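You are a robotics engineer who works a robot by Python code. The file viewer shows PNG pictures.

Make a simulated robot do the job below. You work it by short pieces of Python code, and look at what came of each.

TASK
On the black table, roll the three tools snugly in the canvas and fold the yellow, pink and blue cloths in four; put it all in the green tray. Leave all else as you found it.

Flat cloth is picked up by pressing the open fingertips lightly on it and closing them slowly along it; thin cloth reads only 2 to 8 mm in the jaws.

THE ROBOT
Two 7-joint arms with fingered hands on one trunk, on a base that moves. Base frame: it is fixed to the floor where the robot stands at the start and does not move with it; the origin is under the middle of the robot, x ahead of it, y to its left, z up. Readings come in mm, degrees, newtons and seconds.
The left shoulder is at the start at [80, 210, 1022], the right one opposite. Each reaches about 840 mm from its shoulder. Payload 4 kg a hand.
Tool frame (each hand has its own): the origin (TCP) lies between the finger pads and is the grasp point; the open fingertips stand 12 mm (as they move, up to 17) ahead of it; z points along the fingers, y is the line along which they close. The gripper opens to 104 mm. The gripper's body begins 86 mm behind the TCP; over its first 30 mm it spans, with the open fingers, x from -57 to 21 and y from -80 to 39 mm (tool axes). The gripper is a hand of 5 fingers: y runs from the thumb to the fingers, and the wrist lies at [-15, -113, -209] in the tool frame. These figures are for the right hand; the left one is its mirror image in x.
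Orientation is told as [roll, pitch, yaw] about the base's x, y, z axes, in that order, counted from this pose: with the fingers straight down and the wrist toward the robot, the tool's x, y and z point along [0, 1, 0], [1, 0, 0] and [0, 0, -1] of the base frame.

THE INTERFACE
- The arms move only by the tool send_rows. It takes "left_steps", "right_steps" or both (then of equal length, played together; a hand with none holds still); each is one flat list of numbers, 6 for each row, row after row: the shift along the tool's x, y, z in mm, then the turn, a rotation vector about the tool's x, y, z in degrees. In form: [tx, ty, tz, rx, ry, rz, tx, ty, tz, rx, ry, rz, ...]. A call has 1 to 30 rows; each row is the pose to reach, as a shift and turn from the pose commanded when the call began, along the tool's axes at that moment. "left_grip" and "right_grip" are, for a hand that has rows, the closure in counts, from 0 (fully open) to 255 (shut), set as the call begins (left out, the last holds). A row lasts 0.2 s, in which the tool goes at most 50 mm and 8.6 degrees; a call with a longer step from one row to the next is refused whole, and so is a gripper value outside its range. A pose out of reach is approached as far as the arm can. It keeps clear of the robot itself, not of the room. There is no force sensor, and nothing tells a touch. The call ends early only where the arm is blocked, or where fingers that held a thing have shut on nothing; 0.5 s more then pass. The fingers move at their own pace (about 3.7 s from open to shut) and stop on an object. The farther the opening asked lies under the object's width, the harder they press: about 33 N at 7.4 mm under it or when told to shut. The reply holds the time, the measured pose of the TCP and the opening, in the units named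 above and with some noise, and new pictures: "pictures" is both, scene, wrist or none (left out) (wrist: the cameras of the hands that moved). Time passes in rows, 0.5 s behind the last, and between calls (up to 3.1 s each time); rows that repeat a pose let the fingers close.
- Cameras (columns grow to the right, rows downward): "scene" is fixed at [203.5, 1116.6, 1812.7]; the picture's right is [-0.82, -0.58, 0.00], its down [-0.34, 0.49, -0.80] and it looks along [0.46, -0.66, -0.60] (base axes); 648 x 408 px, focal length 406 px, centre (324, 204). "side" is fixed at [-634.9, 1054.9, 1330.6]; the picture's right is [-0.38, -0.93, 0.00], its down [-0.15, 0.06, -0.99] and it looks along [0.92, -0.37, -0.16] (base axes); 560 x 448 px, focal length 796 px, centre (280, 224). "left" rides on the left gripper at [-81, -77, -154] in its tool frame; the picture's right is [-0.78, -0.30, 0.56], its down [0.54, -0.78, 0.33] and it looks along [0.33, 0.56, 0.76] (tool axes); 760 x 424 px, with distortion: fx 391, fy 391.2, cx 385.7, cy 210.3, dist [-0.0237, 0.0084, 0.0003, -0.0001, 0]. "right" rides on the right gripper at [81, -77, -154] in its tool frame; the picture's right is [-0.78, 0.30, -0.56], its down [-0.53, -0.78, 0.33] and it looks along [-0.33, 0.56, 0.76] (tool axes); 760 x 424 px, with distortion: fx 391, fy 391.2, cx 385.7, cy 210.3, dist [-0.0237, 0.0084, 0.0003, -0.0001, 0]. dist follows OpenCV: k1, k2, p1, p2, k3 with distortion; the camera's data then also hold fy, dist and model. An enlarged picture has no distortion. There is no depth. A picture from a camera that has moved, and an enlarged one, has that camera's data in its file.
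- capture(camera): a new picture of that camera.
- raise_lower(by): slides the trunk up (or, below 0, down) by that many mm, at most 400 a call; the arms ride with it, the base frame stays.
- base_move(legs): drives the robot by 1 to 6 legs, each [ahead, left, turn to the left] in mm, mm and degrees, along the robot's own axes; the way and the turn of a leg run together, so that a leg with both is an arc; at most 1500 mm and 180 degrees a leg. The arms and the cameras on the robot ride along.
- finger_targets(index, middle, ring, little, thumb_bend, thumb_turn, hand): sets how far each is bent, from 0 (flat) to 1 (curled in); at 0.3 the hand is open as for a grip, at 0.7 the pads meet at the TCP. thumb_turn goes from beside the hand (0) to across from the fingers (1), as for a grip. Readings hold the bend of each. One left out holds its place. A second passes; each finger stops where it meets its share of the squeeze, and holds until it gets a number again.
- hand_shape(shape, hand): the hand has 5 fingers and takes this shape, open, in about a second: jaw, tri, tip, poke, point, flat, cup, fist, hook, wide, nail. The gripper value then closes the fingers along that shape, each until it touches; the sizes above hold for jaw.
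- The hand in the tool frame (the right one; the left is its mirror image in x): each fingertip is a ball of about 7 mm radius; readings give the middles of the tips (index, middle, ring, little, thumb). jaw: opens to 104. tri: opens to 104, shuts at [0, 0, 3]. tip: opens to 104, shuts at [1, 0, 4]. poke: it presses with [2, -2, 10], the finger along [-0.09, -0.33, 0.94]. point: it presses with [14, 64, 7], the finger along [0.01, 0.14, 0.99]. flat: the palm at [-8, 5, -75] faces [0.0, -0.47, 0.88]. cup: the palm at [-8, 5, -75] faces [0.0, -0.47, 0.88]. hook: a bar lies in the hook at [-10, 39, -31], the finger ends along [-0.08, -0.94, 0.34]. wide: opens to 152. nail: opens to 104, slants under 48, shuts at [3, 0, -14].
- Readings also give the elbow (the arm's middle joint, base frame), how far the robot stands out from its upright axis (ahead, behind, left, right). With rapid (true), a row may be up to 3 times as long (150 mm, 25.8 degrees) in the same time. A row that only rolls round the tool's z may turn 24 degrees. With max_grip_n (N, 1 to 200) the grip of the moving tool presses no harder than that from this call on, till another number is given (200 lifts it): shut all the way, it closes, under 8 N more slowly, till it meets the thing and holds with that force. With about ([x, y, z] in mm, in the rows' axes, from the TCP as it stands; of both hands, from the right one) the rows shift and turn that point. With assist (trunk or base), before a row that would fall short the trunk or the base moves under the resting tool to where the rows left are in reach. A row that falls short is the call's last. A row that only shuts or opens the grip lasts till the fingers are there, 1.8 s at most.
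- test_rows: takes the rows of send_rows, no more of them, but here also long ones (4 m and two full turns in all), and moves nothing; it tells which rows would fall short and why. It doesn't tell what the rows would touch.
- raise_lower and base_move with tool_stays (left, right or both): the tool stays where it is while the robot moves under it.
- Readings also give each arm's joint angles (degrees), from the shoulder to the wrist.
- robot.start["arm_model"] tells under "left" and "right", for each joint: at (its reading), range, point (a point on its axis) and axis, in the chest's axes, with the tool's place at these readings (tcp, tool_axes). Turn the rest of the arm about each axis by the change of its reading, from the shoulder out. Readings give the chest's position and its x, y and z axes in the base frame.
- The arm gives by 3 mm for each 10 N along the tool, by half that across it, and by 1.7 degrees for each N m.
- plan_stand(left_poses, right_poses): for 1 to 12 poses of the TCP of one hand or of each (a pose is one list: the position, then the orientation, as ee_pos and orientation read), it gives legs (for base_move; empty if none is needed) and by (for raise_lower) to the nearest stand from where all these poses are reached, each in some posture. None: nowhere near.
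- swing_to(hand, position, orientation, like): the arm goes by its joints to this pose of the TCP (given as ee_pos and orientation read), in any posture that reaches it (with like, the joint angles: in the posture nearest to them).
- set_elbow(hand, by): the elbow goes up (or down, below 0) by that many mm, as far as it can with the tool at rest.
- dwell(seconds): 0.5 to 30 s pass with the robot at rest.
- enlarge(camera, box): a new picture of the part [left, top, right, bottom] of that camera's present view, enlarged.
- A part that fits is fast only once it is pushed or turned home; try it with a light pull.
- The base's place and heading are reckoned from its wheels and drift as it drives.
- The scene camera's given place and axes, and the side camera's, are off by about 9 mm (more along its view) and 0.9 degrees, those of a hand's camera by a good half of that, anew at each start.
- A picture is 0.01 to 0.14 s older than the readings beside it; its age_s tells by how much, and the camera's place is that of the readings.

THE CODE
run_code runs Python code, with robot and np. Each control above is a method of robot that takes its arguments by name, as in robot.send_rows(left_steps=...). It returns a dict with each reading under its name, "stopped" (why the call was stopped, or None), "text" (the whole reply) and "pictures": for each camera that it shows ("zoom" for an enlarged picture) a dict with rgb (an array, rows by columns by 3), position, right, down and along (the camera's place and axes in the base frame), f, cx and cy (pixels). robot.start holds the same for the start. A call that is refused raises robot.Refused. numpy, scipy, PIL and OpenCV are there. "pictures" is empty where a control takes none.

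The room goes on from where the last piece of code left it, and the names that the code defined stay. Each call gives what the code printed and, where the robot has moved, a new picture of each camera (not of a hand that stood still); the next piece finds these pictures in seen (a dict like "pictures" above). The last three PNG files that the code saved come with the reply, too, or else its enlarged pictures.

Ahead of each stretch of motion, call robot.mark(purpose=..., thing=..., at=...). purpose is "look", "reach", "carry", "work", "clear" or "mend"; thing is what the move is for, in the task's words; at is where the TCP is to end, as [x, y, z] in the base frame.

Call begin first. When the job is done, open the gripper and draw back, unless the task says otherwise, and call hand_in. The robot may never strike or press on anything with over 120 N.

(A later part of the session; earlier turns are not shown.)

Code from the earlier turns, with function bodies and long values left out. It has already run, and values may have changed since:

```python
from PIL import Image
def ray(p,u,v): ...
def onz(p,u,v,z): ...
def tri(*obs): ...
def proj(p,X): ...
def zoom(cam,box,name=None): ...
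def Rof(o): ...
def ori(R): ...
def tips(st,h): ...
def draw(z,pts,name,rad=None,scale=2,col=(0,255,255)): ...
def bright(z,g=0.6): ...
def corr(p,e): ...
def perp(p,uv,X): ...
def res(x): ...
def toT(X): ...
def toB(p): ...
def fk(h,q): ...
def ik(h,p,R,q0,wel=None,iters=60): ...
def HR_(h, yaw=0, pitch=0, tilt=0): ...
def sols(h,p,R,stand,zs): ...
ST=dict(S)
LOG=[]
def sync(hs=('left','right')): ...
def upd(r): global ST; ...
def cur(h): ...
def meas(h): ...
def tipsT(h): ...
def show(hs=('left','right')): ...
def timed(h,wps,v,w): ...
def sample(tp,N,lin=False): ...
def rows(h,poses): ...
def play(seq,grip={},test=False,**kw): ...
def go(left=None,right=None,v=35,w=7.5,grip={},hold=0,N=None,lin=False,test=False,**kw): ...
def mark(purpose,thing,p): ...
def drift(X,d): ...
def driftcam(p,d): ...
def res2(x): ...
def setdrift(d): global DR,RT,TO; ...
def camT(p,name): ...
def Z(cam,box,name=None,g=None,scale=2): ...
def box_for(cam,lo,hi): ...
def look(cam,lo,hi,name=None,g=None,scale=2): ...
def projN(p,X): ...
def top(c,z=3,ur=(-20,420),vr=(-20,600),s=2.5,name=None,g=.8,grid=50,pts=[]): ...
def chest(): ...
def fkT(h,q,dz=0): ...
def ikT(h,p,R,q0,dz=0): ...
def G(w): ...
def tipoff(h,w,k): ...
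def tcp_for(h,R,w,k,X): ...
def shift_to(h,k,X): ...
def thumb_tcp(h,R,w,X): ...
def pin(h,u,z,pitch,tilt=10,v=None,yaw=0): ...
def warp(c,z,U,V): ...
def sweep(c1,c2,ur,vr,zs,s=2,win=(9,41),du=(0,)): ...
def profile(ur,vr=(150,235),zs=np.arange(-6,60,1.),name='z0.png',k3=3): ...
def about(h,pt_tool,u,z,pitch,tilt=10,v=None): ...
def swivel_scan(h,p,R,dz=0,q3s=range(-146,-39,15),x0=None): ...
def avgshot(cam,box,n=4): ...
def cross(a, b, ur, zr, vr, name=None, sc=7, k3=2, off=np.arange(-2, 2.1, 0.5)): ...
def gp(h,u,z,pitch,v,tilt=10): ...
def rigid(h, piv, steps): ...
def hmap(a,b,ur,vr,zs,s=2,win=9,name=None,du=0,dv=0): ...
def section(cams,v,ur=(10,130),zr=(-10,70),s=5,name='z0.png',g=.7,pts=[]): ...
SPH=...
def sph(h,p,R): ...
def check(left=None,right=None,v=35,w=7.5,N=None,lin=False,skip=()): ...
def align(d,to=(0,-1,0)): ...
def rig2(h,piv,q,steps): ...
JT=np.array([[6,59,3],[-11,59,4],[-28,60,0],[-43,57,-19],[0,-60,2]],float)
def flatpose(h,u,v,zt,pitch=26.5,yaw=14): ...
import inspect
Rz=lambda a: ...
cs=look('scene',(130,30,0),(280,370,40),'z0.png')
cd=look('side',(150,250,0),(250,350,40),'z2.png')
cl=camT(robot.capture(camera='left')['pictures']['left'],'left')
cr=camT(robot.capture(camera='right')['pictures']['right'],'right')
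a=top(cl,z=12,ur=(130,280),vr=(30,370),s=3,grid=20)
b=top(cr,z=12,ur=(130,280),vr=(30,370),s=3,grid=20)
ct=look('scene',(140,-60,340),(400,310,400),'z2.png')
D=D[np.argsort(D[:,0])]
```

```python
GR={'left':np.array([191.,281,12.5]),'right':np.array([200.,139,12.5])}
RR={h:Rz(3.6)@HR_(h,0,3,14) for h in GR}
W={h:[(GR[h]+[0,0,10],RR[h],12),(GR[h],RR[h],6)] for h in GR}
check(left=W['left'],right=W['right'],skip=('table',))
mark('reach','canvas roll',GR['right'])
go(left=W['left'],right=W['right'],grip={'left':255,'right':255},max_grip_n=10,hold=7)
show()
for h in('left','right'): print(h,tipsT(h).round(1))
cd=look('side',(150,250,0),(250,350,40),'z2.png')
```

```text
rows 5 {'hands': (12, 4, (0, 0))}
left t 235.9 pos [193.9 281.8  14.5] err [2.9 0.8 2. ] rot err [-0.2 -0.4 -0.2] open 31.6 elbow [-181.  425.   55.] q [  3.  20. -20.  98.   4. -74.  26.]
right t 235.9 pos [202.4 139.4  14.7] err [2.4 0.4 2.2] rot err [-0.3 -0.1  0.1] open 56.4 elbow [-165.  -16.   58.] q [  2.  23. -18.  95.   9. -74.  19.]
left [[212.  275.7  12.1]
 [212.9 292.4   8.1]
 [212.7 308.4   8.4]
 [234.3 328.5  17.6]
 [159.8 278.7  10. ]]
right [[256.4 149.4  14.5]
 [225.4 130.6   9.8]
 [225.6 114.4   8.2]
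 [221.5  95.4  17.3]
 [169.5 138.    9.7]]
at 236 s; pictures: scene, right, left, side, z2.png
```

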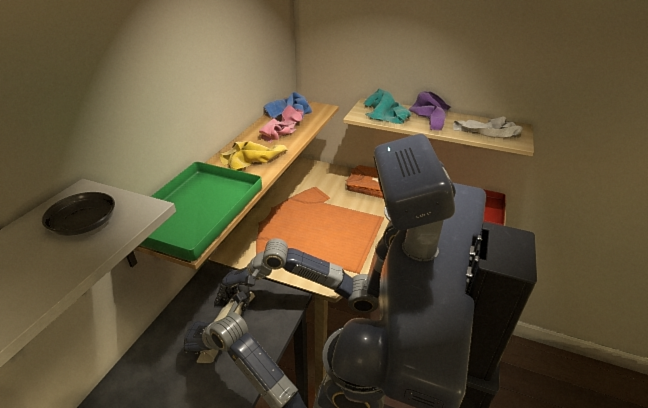

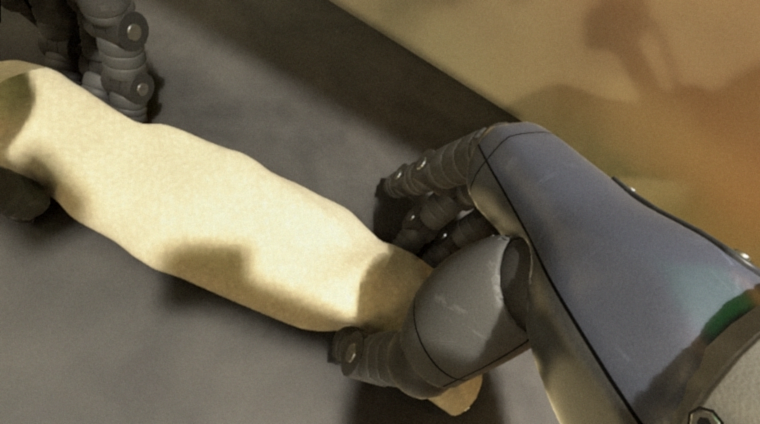

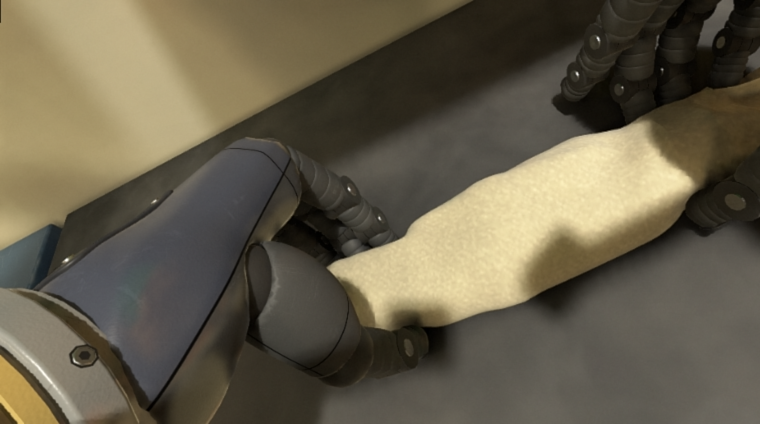

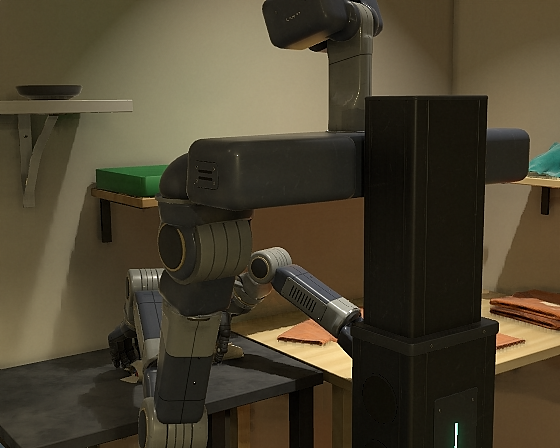

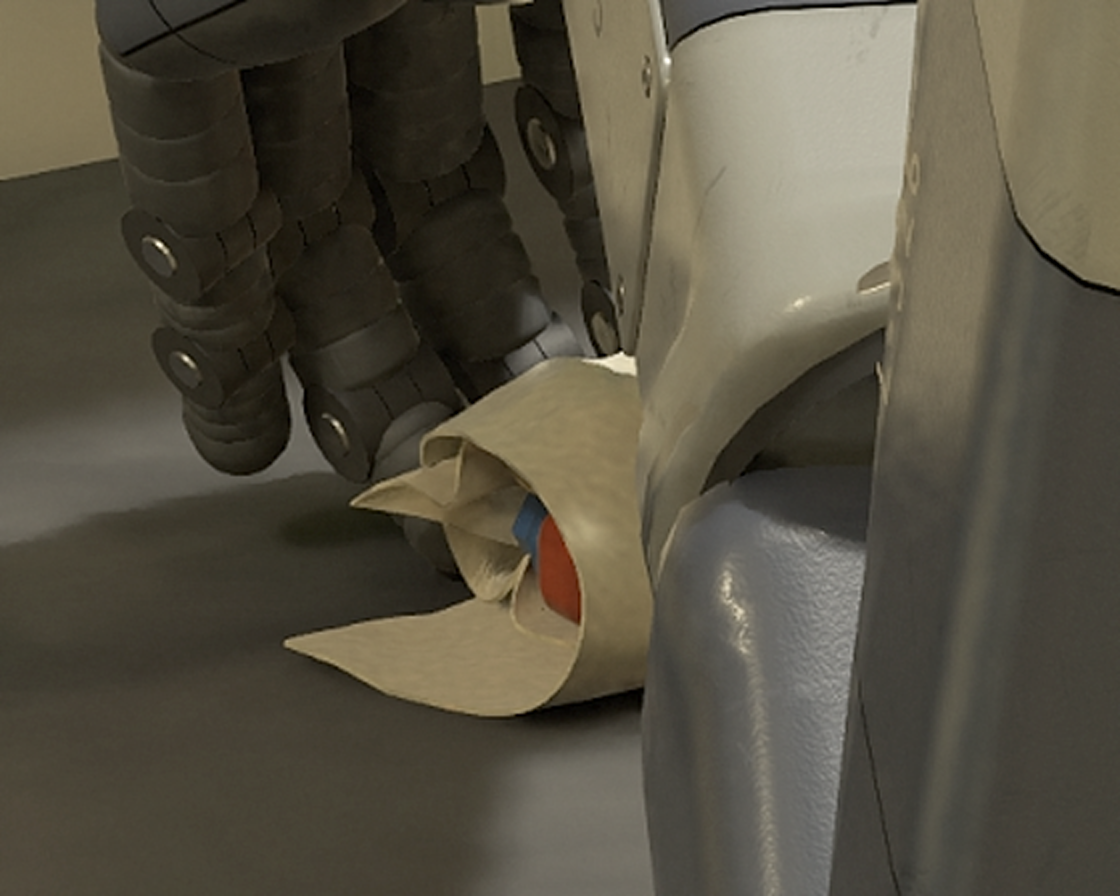

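```python
r=robot.capture(camera='right');print(r['text'][:900]);print([k for k in r])
r=robot.test_rows(right_steps=[0,0,0,0,0,0],left_steps=[0,0,0,0,0,0]);print(r['text']);print([k for k in r])
cr=Z('right',(250,100,620,424),'z0.png');cl=Z('left',(200,100,570,424),'z1.png')
```

```text
taken
['stopped', 'text', 'taken', 'pictures']
every row is in reach
left fingertips at the last pose, as now bent (base frame): [[855.0, 722.0, 810.0], [850.0, 739.0, 806.0], [845.0, 755.0, 805.0], [867.0, 780.0, 816.0], [805.0, 713.0, 807.0]]
right fingertips at the last pose, as now bent (base frame): [[925.0, 611.0, 809.0], [896.0, 583.0, 804.0], [913.0, 572.0, 806.0], [919.0, 554.0, 814.0], [842.0, 578.0, 806.0]]
['stopped', 'text', 'every row is in reach', 'left fingertips at the last pose, as now bent (base frame)', 'right fingertips at the last pose, as now bent (base frame)', 'pictures']
at 238 s; pictures: scene, right, side, z0.png, z1.png
```

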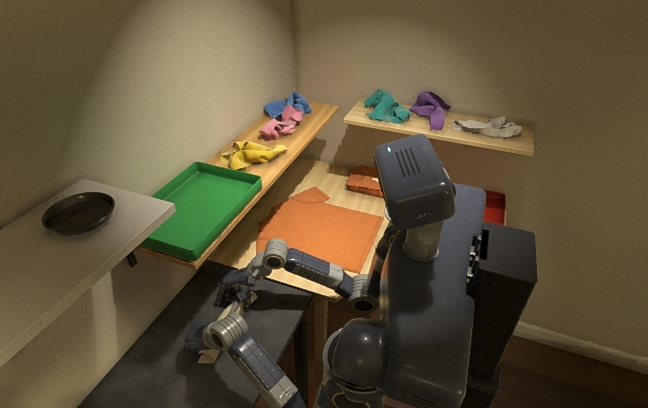

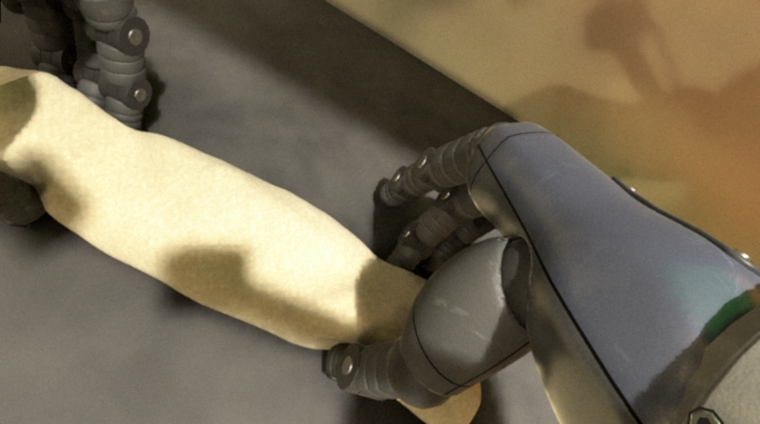

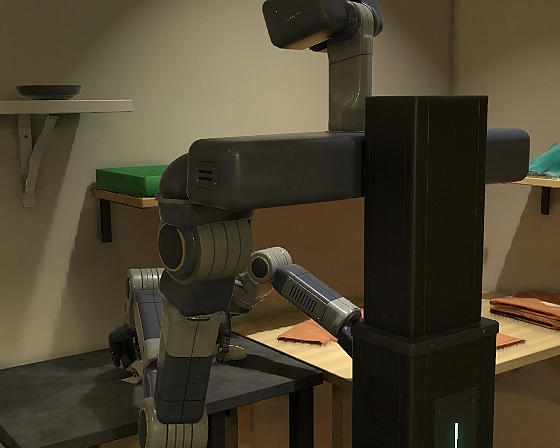

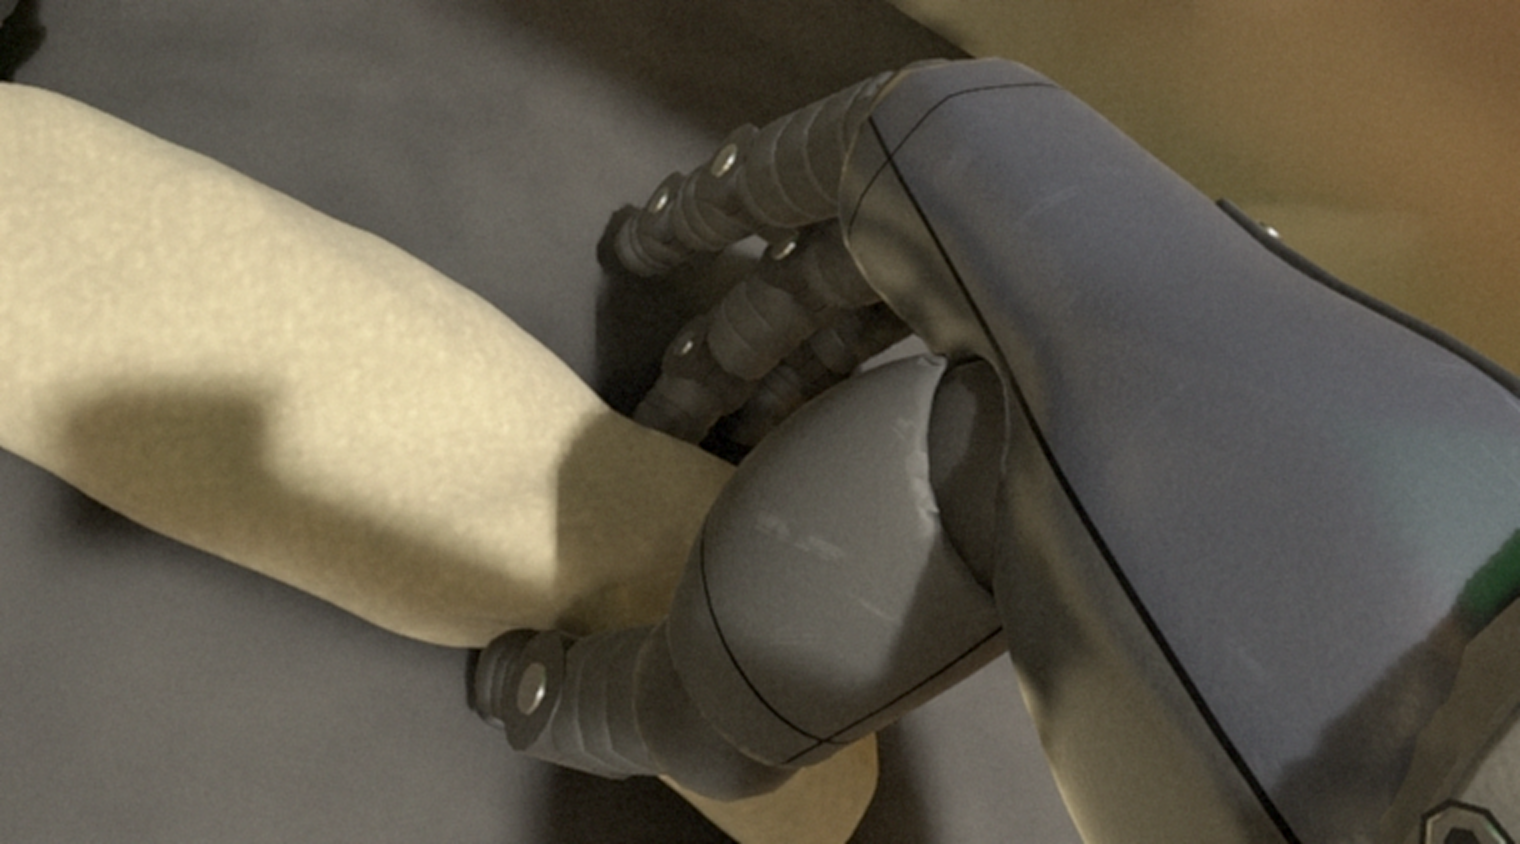

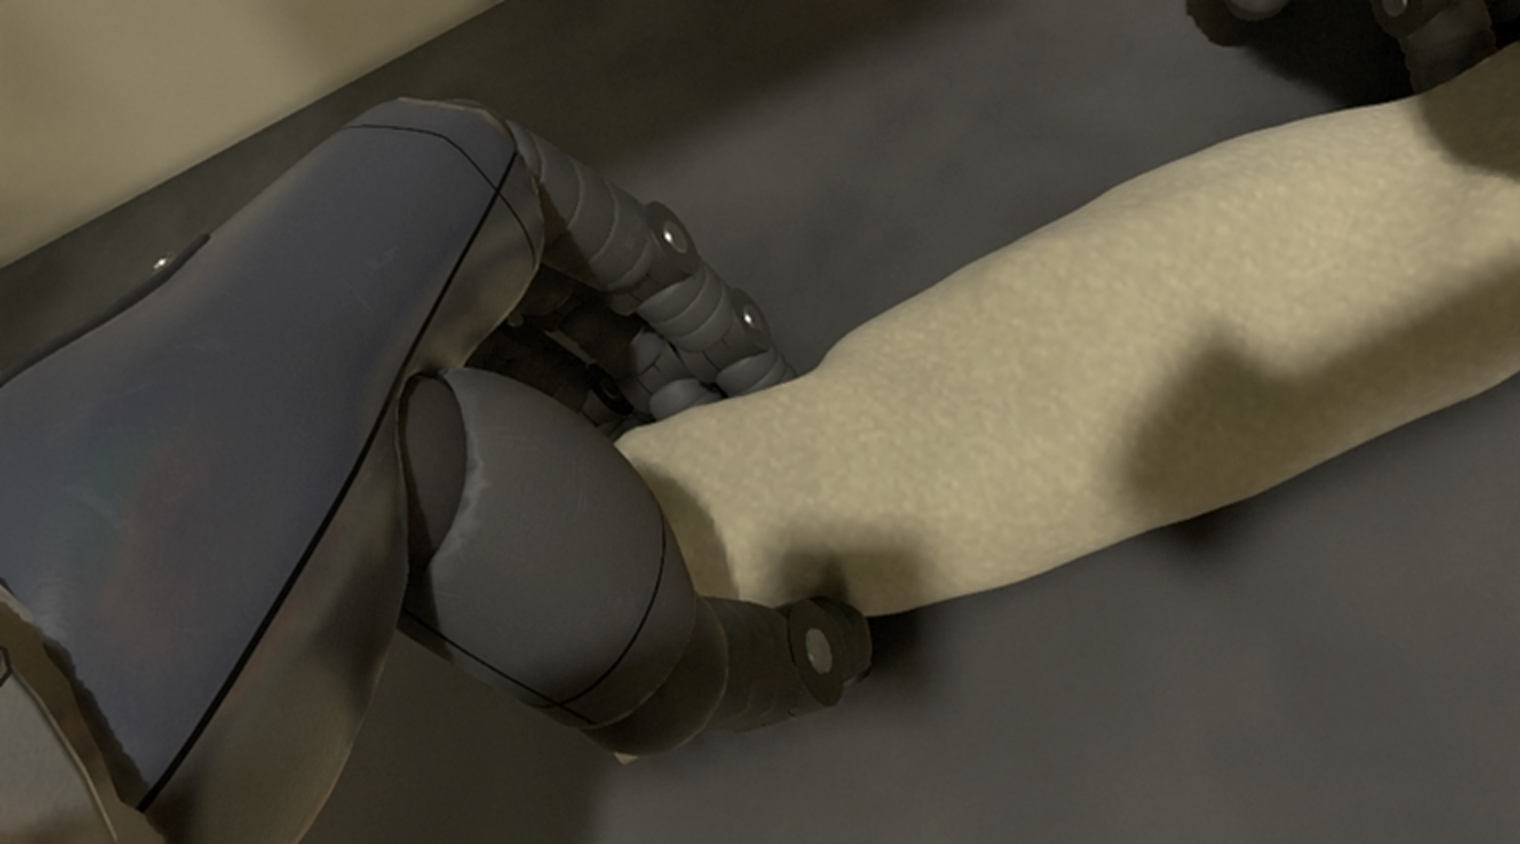

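```python
W={h:[(GR[h]+[0,0,4],RR[h],2),(GR[h]+[-2,0,12],RR[h],5),(GR[h]+[-14,0,32],RR[h],10)] for h in GR}
mark('carry','canvas roll',W['right'][-1][0])
go(left=W['left'],right=W['right'],grip={'left':255,'right':255},max_grip_n=14)
show()
for h in('left','right'): print(h,tipsT(h).round(1))
cd=look('side',(130,230,0),(250,350,70),'z2.png')
cs=look('scene',(130,30,0),(280,370,40),'z0.png')
```

```text
left t 239.6 pos [178.5 281.9  43.8] err [ 1.5  0.9 -0.7] rot err [-0.1 -0.1 -0.2] open 28.0 elbow [-176.  425.   56.] q [  3.  21. -20. 103.   4. -81.  27.]
right t 239.6 pos [186.9 139.3  43.2] err [ 0.9  0.3 -1.3] rot err [-0.2  0.3  0.2] open 40.0 elbow [-161.  -16.   60.] q [  2.  24. -18. 100.   9. -81.  20.]
left [[192.5 276.9  42.3]
 [193.8 291.9  36.4]
 [191.3 309.3  36.7]
 [218.9 328.7  46.8]
 [143.7 278.1  39.3]]
right [[225.6 148.9  41.2]
 [204.8 132.1  32.1]
 [206.8 114.3  37.2]
 [212.1  96.3  45.5]
 [153.  136.2  38.2]]
at 240 s; pictures: scene, right, left, side, z2.png, z0.png
```

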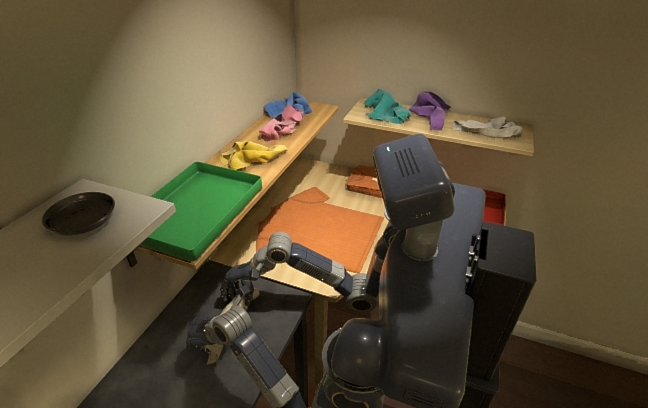

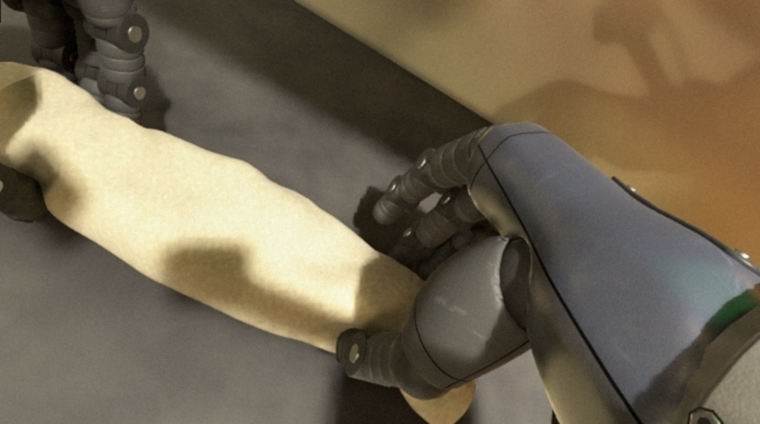

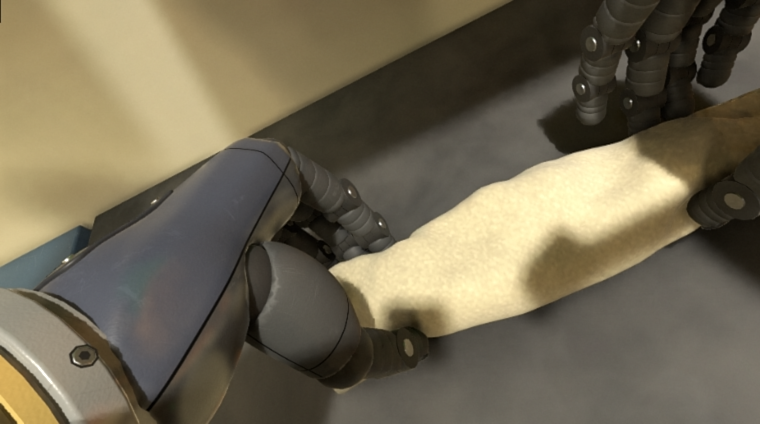

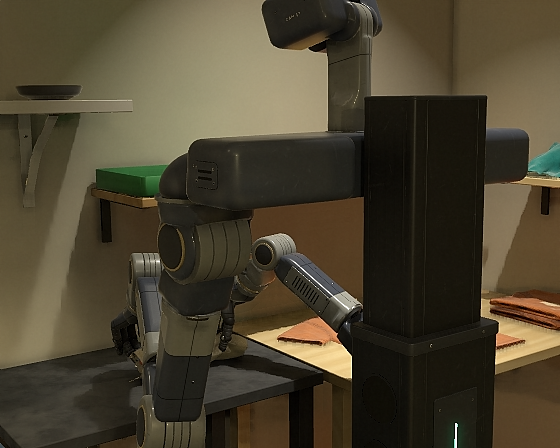

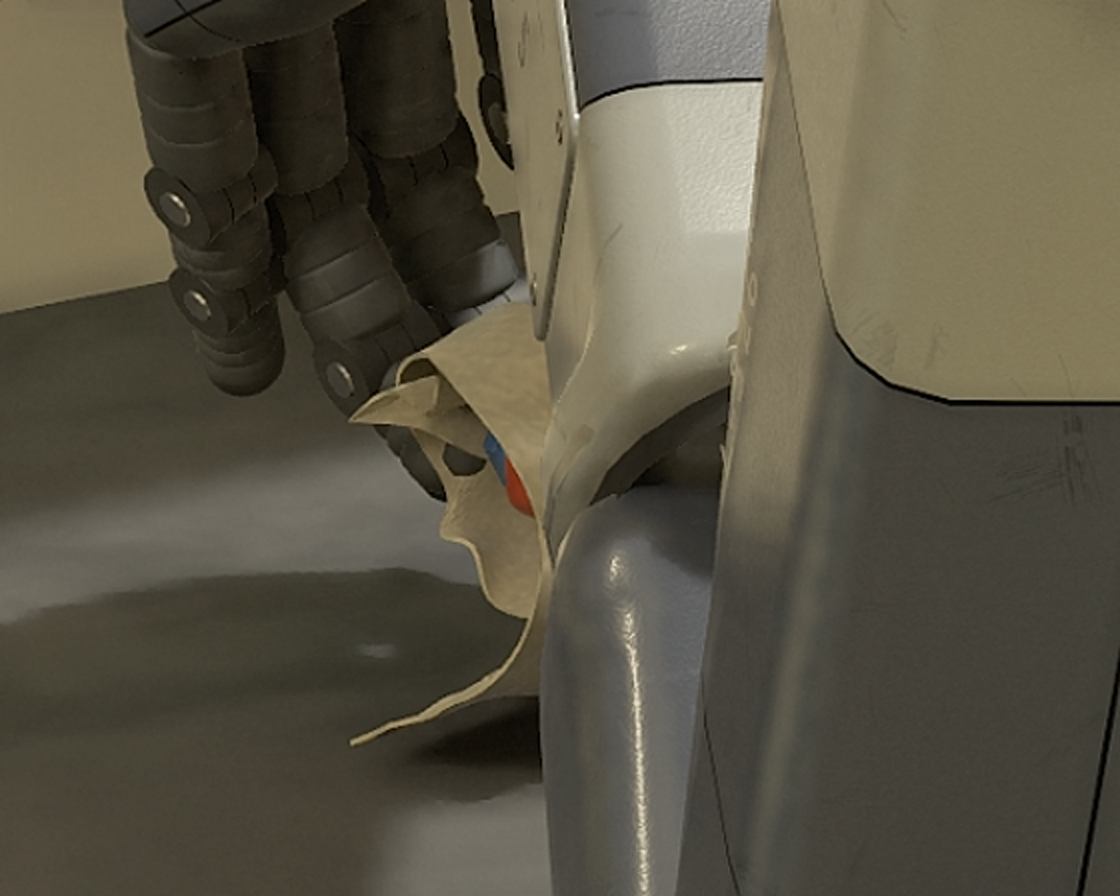

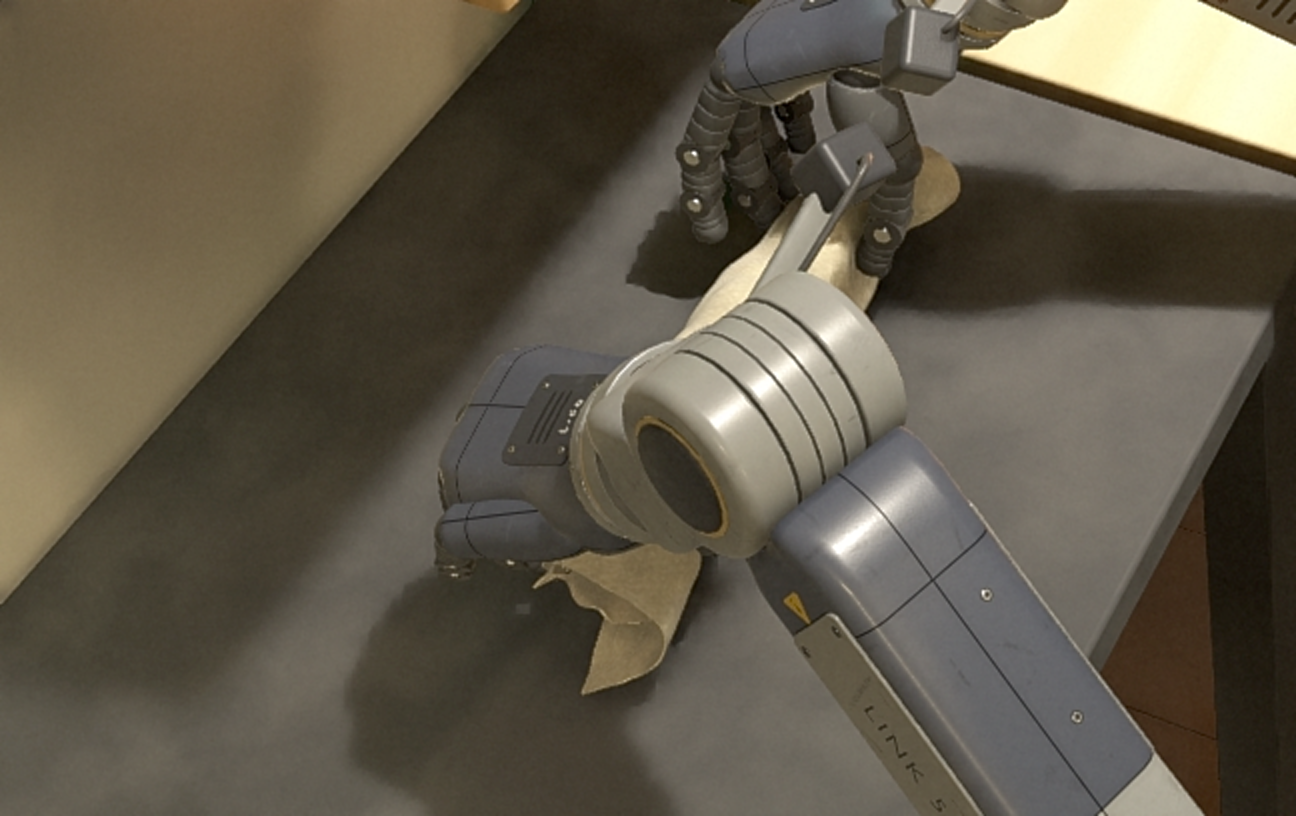

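```python
def posture(h,p,R,dz,q0=None):
    q0=np.array(ST[h+'_joint angles']) if q0 is None else np.array(q0,float)
    out=swivel_scan(h,p,R,dz,q3s=[-20,-40,-60,-80],x0=np.delete(q0,2))
    return out
for dz in(150,200,250):
    print('dz',dz)
    for nm,h,p,R in[('tray hi','left',(354,194,475),HR_('left',0,18,9)),('tray','left',(338,194,379),HR_('left',0,22,9)),('front','left',(70,200,470),HR_('left',0,12,12)),
                    ('tab far','right',(300,130,10),HR_('right',0,0,10)),('tab near','right',(40,130,10),HR_('right',0,0,10)),('edge','right',(-5,130,12),HR_('right',0,45,0)),('yellow','right',(250,-200,370),HR_('right',0,0,10))]:
        o=posture(h,p,R,dz)
        print(' ',nm,[(q.round(0).astype(int).tolist(),int(m),e.round(0).astype(int).tolist()) for q,m,e,w in o[:2]])
```

```text
dz 150
  tray hi [([-11, 78, -20, 60, 6, -82, 29], 33, [21, 366, 414]), ([-2, 84, -40, 60, 23, -79, 39], 35, [31, 418, 444])]
  tray [([-11, 59, -20, 74, -2, -74, 31], 41, [-21, 375, 323]), ([0, 65, -40, 74, 10, -73, 43], 42, [-1, 428, 351])]
  front [([-20, 67, -20, 116, 1, -135, 40], -19, [-10, 327, 360]), ([0, 79, -40, 116, 34, -128, 68], -12, [25, 426, 419])]
  tab far [([-1, 36, -20, 47, 9, -43, 21], 44, [-100, -10, 239]), ([7, 39, -40, 47, 16, -42, 30], 44, [-87, -40, 250])]
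  tab near [([2, -15, -20, 102, -9, -49, 23], 45, [-360, -12, 208]), ([32, -21, -40, 102, -9, -48, 9], 45, [-372, 45, 218])]
  edge [([55, -50, -20, 81, -52, 49, 14], 16, [-409, 184, 314])]
  yellow [([43, 68, -20, 68, 43, -97, -6], 17, [-68, -196, 360]), ([53, 73, -40, 68, 60, -89, 1], 26, [-102, -241, 390])]
dz 200
  tray hi [([-11, 71, -20, 64, 4, -78, 30], 36, [8, 370, 426]), ([-1, 76, -40, 64, 19, -76, 40], 38, [22, 422, 456])]
  tray [([-11, 53, -20, 74, -4, -68, 32], 47, [-41, 379, 346]), ([0, 58, -40, 74, 6, -68, 43], 47, [-20, 428, 370])]
  front [([-22, 55, -20, 121, -6, -128, 37], -13, [-44, 334, 355]), ([-3, 64, -40, 121, 19, -126, 60], -10, [-2, 413, 399])]
  tab far [([-3, 38, -20, 34, 10, -33, 21], 31, [-91, -3, 295]), ([3, 41, -40, 34, 18, -31, 29], 31, [-79, -28, 304])]
  tab near [([3, -15, -20, 92, -10, -40, 24], 51, [-357, -10, 257]), ([36, -21, -40, 92, -7, -38, 6], 45, [-368, 51, 267])]
  edge [([58, -42, -20, 67, -50, 55, 10], 23, [-383, 172, 334])]
  yellow [([43, 61, -20, 70, 41, -93, -9], 21, [-82, -184, 378]), ([54, 66, -40, 70, 56, -85, -2], 29, [-112, -230, 405])]
dz 250
  tray hi [([-11, 64, -20, 66, 2, -74, 30], 41, [-8, 373, 443]), ([-1, 69, -40, 66, 15, -72, 41], 42, [9, 424, 471])]
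  tray [([-11, 47, -20, 73, -7, -61, 33], 53, [-62, 382, 374]), ([0, 52, -40, 73, 1, -62, 44], 53, [-40, 427, 395])]
  front [([-22, 42, -20, 124, -11, -119, 36], -3, [-90, 349, 357]), ([-5, 49, -40, 124, 5, -120, 53], -4, [-48, 408, 385])]
  tab far [([-8, 45, -20, 11, 17, -17, 17], 8, [-64, 15, 367]), ([-6, 46, -40, 11, 30, -17, 22], 8, [-57, 2, 373])]
  tab near [([3, -13, -20, 81, -11, -31, 26], 53, [-346, -11, 303]), ([96, -48, -40, 81, 16, -34, -78], 10, [-252, 227, 405])]
  edge [([67, -35, -20, 50, -53, 63, 6], 31, [-343, 160, 356])]
  yellow [([43, 54, -20, 70, 39, -88, -12], 26, [-96, -171, 401]), ([54, 59, -40, 70, 52, -81, -5], 33, [-123, -216, 425])]
at 240 s; pictures: none, as the robot has not moved
```

```python
for dz in(200,260,320):
    print('dz',dz)
    for nm,h,p,R in[('front','left',(105,230,400),HR_('left',0,22,12)),('front','left',(130,200,465),HR_('left',0,22,10)),('frontR','right',(130,58,465),HR_('right',0,22,14)),('trayR','right',(338,52,379),HR_('right',0,22,14))]:
        o=posture(h,p,R,dz)
        print(' ',nm,[(q.round(0).astype(int).tolist(),int(m),e.round(0).astype(int).tolist()) for q,m,e,w in o[:3]])
```

```text
dz 200
  front [([-16, 28, -20, 128, -14, -98, 30], 16, [-145, 387, 269]), ([2, 33, -40, 128, -7, -100, 40], 14, [-116, 431, 283]), ([18, 45, -60, 128, 3, -101, 56], 14, [-76, 492, 324])]
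  front [([-20, 48, -20, 118, -13, -109, 32], 5, [-66, 349, 327]), ([-3, 56, -40, 118, 2, -111, 48], 4, [-27, 416, 361]), ([13, 72, -60, 118, 22, -106, 70], 9, [5, 493, 441])]
  frontR [([19, 45, -20, 129, 22, -107, 26], 7, [-76, -77, 316]), ([38, 53, -40, 129, 34, -100, 41], 15, [-86, -157, 349]), ([55, 72, -60, 129, 46, -84, 60], 17, [-113, -248, 438])]
  trayR [([14, 47, -20, 84, 20, -67, 14], 48, [-63, -64, 324]), ([27, 53, -40, 84, 27, -63, 25], 52, [-62, -120, 347]), ([36, 62, -60, 84, 35, -56, 38], 59, [-61, -176, 394])]
dz 260
  front [([-15, 13, -20, 127, -18, -82, 31], 20, [-216, 406, 306]), ([3, 16, -40, 127, -16, -84, 36], 20, [-201, 429, 310]), ([19, 22, -60, 127, -12, -86, 44], 20, [-174, 464, 321])]
  front [([-20, 34, -20, 119, -17, -98, 33], 17, [-121, 368, 343]), ([-4, 40, -40, 119, -9, -100, 44], 14, [-86, 415, 362]), ([11, 52, -60, 119, 4, -101, 60], 14, [-43, 476, 411])]
  frontR [([18, 27, -20, 131, 16, -95, 18], 15, [-149, -51, 327]), ([36, 32, -40, 131, 21, -92, 28], 15, [-149, -104, 341]), ([52, 45, -60, 131, 28, -85, 42], 15, [-150, -179, 381])]
  trayR [([14, 40, -20, 82, 18, -59, 11], 56, [-91, -57, 359]), ([27, 45, -40, 82, 24, -55, 21], 59, [-89, -107, 377]), ([36, 53, -60, 82, 29, -50, 34], 64, [-82, -160, 415])]
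dz 320
  front [([-14, 2, -20, 122, -21, -67, 33], 24, [-275, 421, 362]), ([6, 2, -40, 122, -20, -67, 34], 24, [-273, 424, 362]), ([25, 3, -60, 122, -20, -68, 35], 24, [-269, 430, 363])]
  front [([-20, 21, -20, 118, -21, -85, 35], 28, [-179, 389, 376]), ([-3, 25, -40, 118, -17, -87, 42], 27, [-153, 420, 384]), ([12, 34, -60, 118, -10, -90, 53], 25, [-115, 463, 408])]
  frontR [([19, 11, -20, 130, 12, -80, 10], 17, [-226, -27, 364]), ([37, 14, -40, 130, 13, -79, 15], 17, [-225, -52, 367]), ([54, 20, -60, 130, 15, -77, 22], 17, [-222, -91, 376])]
  trayR [([14, 34, -20, 77, 18, -49, 8], 65, [-116, -51, 403]), ([26, 38, -40, 77, 22, -47, 18], 68, [-112, -95, 417]), ([36, 46, -60, 77, 25, -42, 31], 69, [-102, -143, 446])]
at 240 s; pictures: none, as the robot has not moved
```

```python
def two(u,vr,z,pitch,tl=14,tr=14,sp=None,sep=142.3):
    e=() if sp is None else (sp,)
    return {'left':(np.array([u,vr+sep,z],float),HR_('left',0,pitch,tl))+e,'right':(np.array([u-1.5,vr,z],float),HR_('right',0,pitch,tr))+e}
def go2(lst,test=False,**kw):
    L=[x['left'] for x in lst];R=[x['right'] for x in lst]
    check(left=L,right=R,v=kw.get('v',35),skip=kw.pop('skip',()))
    return go(left=L,right=R,test=test,**kw)
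P=[two(150,128,70,8,13.5,sp=18),two(88,100,105,15,12,sp=24)]
go2(P,test=True,skip=('table',))
mark('carry','canvas roll',(338,52,379))
go2(P,skip=('table',))
show()
r=upd(robot.raise_lower(by=260));sync();show()
for h in('left','right'): print(h,tipsT(h).round(1))
cd=look('side',(30,60,290),(160,330,410),'z2.png')
cs=look('scene',(30,10,290),(160,330,410),'z0.png')
```

```text
rows 6 {'hands': (6, 5, (0, 0))}
every row is in reach
left fingertips at the last pose, as now bent (base frame): [[763.0, 659.0, 905.0], [762.0, 676.0, 902.0], [757.0, 693.0, 902.0], [777.0, 716.0, 918.0], [717.0, 654.0, 893.0]]
right fingertips at the last pose, as now bent (base frame): [[813.0, 540.0, 910.0], [802.0, 520.0, 895.0], [804.0, 503.0, 902.0], [808.0, 486.0, 910.0], [750.0, 516.0, 893.0]]
rows 6 {'hands': (6, 5, (0, 0))}
left t 243.5 pos [ 89.8 241.9 104.7] err [ 1.8 -0.4 -0.3] rot err [ 0.   0.1 -0.1] open 27.0 elbow [-231.  420.   44.] q [ -5.  10. -28. 126. -13. -85.  32.]
right t 243.5 pos [ 85.7 100.2 104.1] err [-0.8  0.2 -0.9] rot err [-0.4  0.2  0.2] open 35.8 elbow [-268.  -13.   42.] q [  5.   3. -18. 132.   1. -82.  16.]
left t 247.1 pos [ 88.9 242.4 363.5] err [0. 0. 0.] rot err [0. 0. 0.] open 27.0 elbow [-234.  420.  304.] q [ -4.  10. -29. 126. -13. -84.  32.]
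right t 247.1 pos [ 85.4 100.5 363.4] err [0. 0. 0.] rot err [0. 0. 0.] open 35.8 elbow [-270.  -13.  303.] q [  7.   2. -20. 132.   1. -81.  17.]
left [[101.8 234.8 365.1]
 [105.8 251.7 359.8]
 [105.  268.7 359.8]
 [130.1 286.5 376.8]
 [ 57.3 242.1 351.8]]
right [[121.6 108.2 369. ]
 [106.2  90.2 354.1]
 [102.5  73.8 360.6]
 [103.8  55.8 368.9]
 [ 54.2 100.1 351.7]]
at 247 s; pictures: scene, right, left, side, z2.png, z0.png
```

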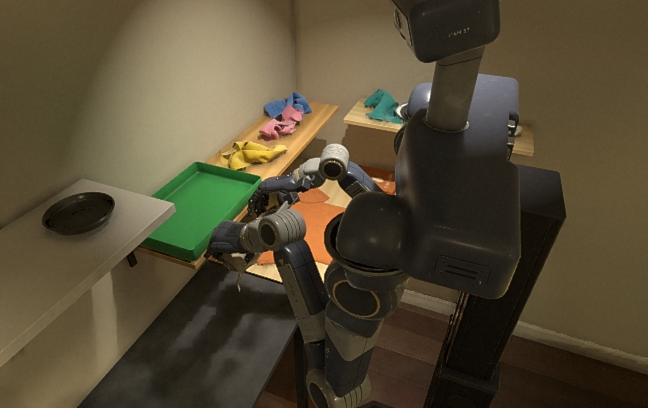

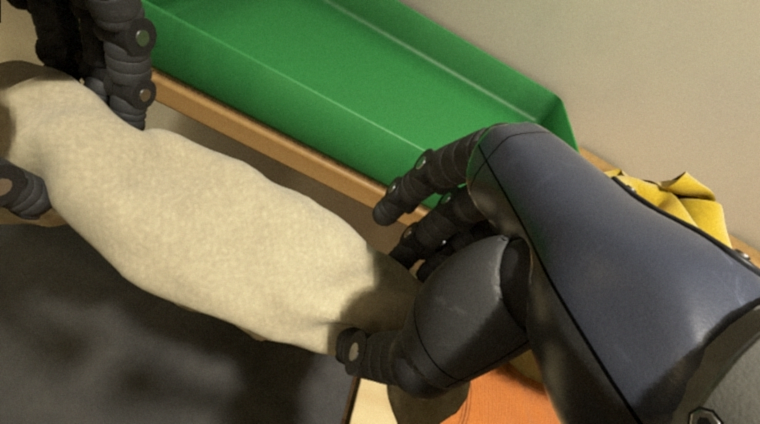

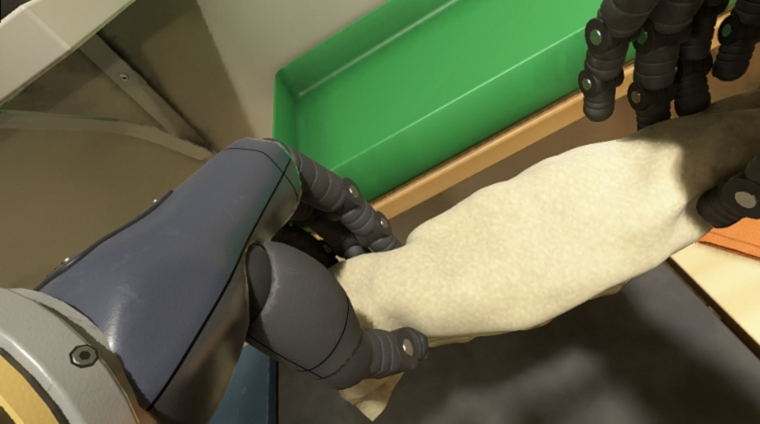

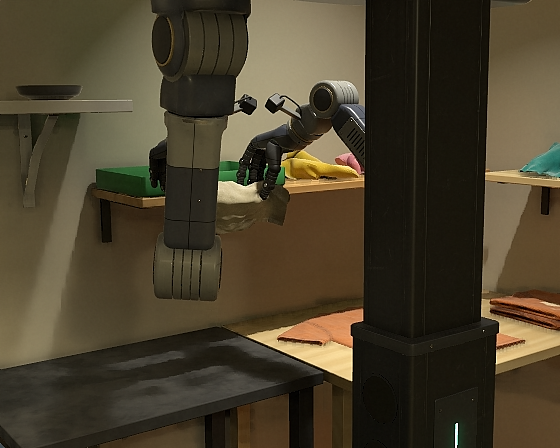

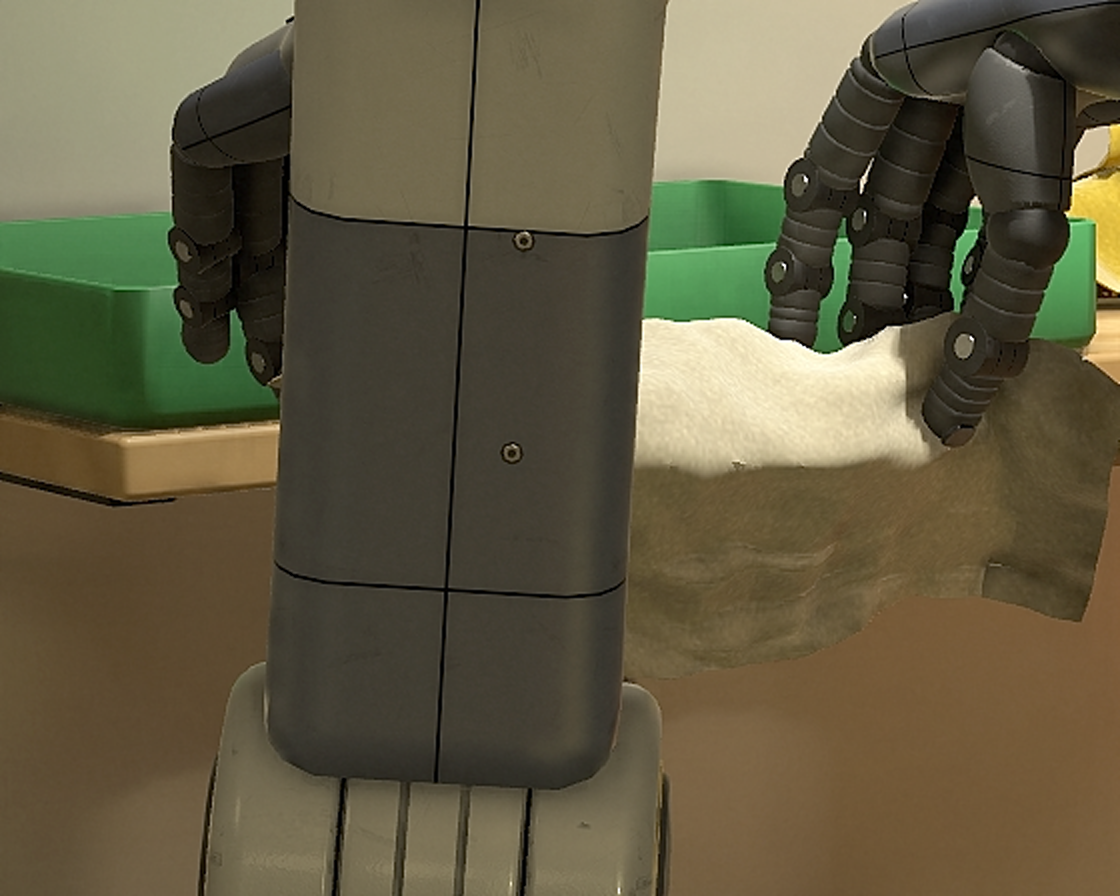

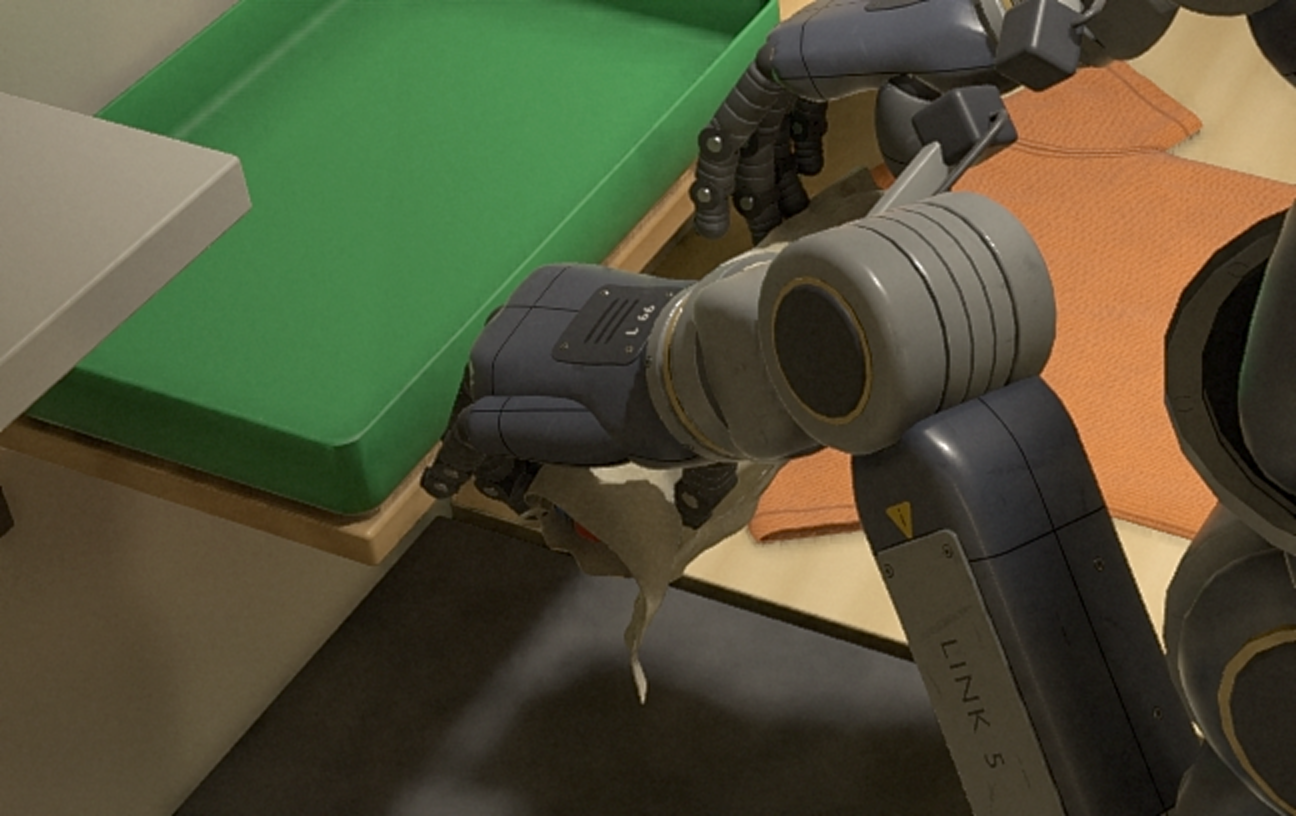

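```python
P=[two(100,88,425,20,12,sp=30),two(130,75,484,22,12,sp=30),two(205,65,488,13,12,sp=30),two(262,62,466,5,12,sp=25),two(270,62,442,3,12,sp=15)]
go2(P,test=True,skip=('table','tray'))
```

```text
rows 12 {'hands': (6, 11, (0, 0)), 'l upper': (28, 5, 8)}
every row is in reach
left fingertips at the last pose, as now bent (base frame): [[947.0, 665.0, 1242.0], [945.0, 682.0, 1237.0], [941.0, 699.0, 1237.0], [964.0, 722.0, 1249.0], [900.0, 660.0, 1239.0]]
right fingertips at the last pose, as now bent (base frame): [[1000.0, 546.0, 1242.0], [986.0, 525.0, 1230.0], [989.0, 508.0, 1237.0], [995.0, 492.0, 1246.0], [935.0, 523.0, 1238.0]]
at 247 s; pictures: scene, side
```

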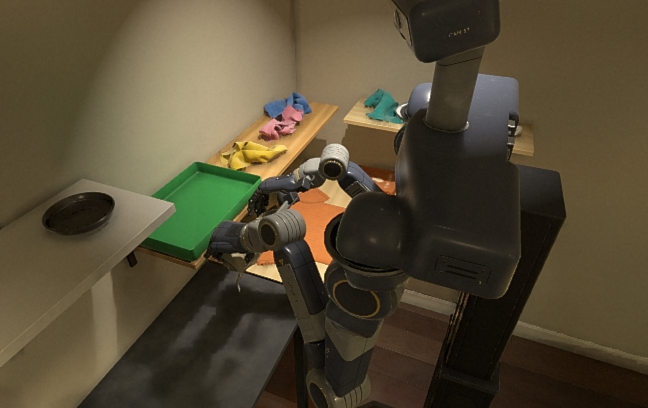

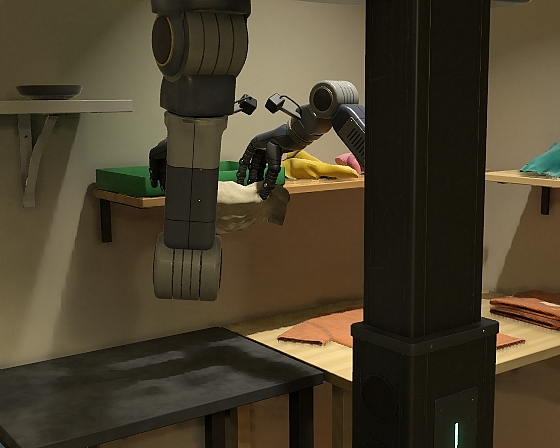

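```python
mark('carry','canvas roll',(224,62,366))
go2(P,skip=('table','tray'))
show()
for h in('left','right'): print(h,tipsT(h).round(1))
cd=look('side',(170,-30,340),(330,300,480),'z2.png')
cs=look('scene',(170,-30,340),(330,300,480),'z0.png')
```

```text
rows 12 {'hands': (6, 11, (0, 0)), 'l upper': (28, 5, 8)}
left t 250.9 pos [269.9 204.7 444. ] err [-0.1  0.4  2. ] rot err [-0.1 -0.1  0.3] open 26.8 elbow [-29. 376. 420.] q [-11.  57. -16.  80.   7. -93.  31.]
right t 250.9 pos [269.6  62.2 443.3] err [1.1 0.2 1.3] rot err [-0.3 -0.3 -0. ] open 35.8 elbow [-42. -36. 400.] q [  7.  52. -10.  88.  17. -96.  16.]
left [[282.9 197.2 442.9]
 [285.7 214.1 436.9]
 [285.  232.1 437.7]
 [312.7 249.2 448.5]
 [236.5 202.8 439.3]]
right [[306.1  69.8 441.6]
 [288.   52.1 430.5]
 [285.7  35.4 437.3]
 [288.6  17.5 445.3]
 [236.9  61.  438.3]]
at 251 s; pictures: scene, right, left, side, z2.png, z0.png
```

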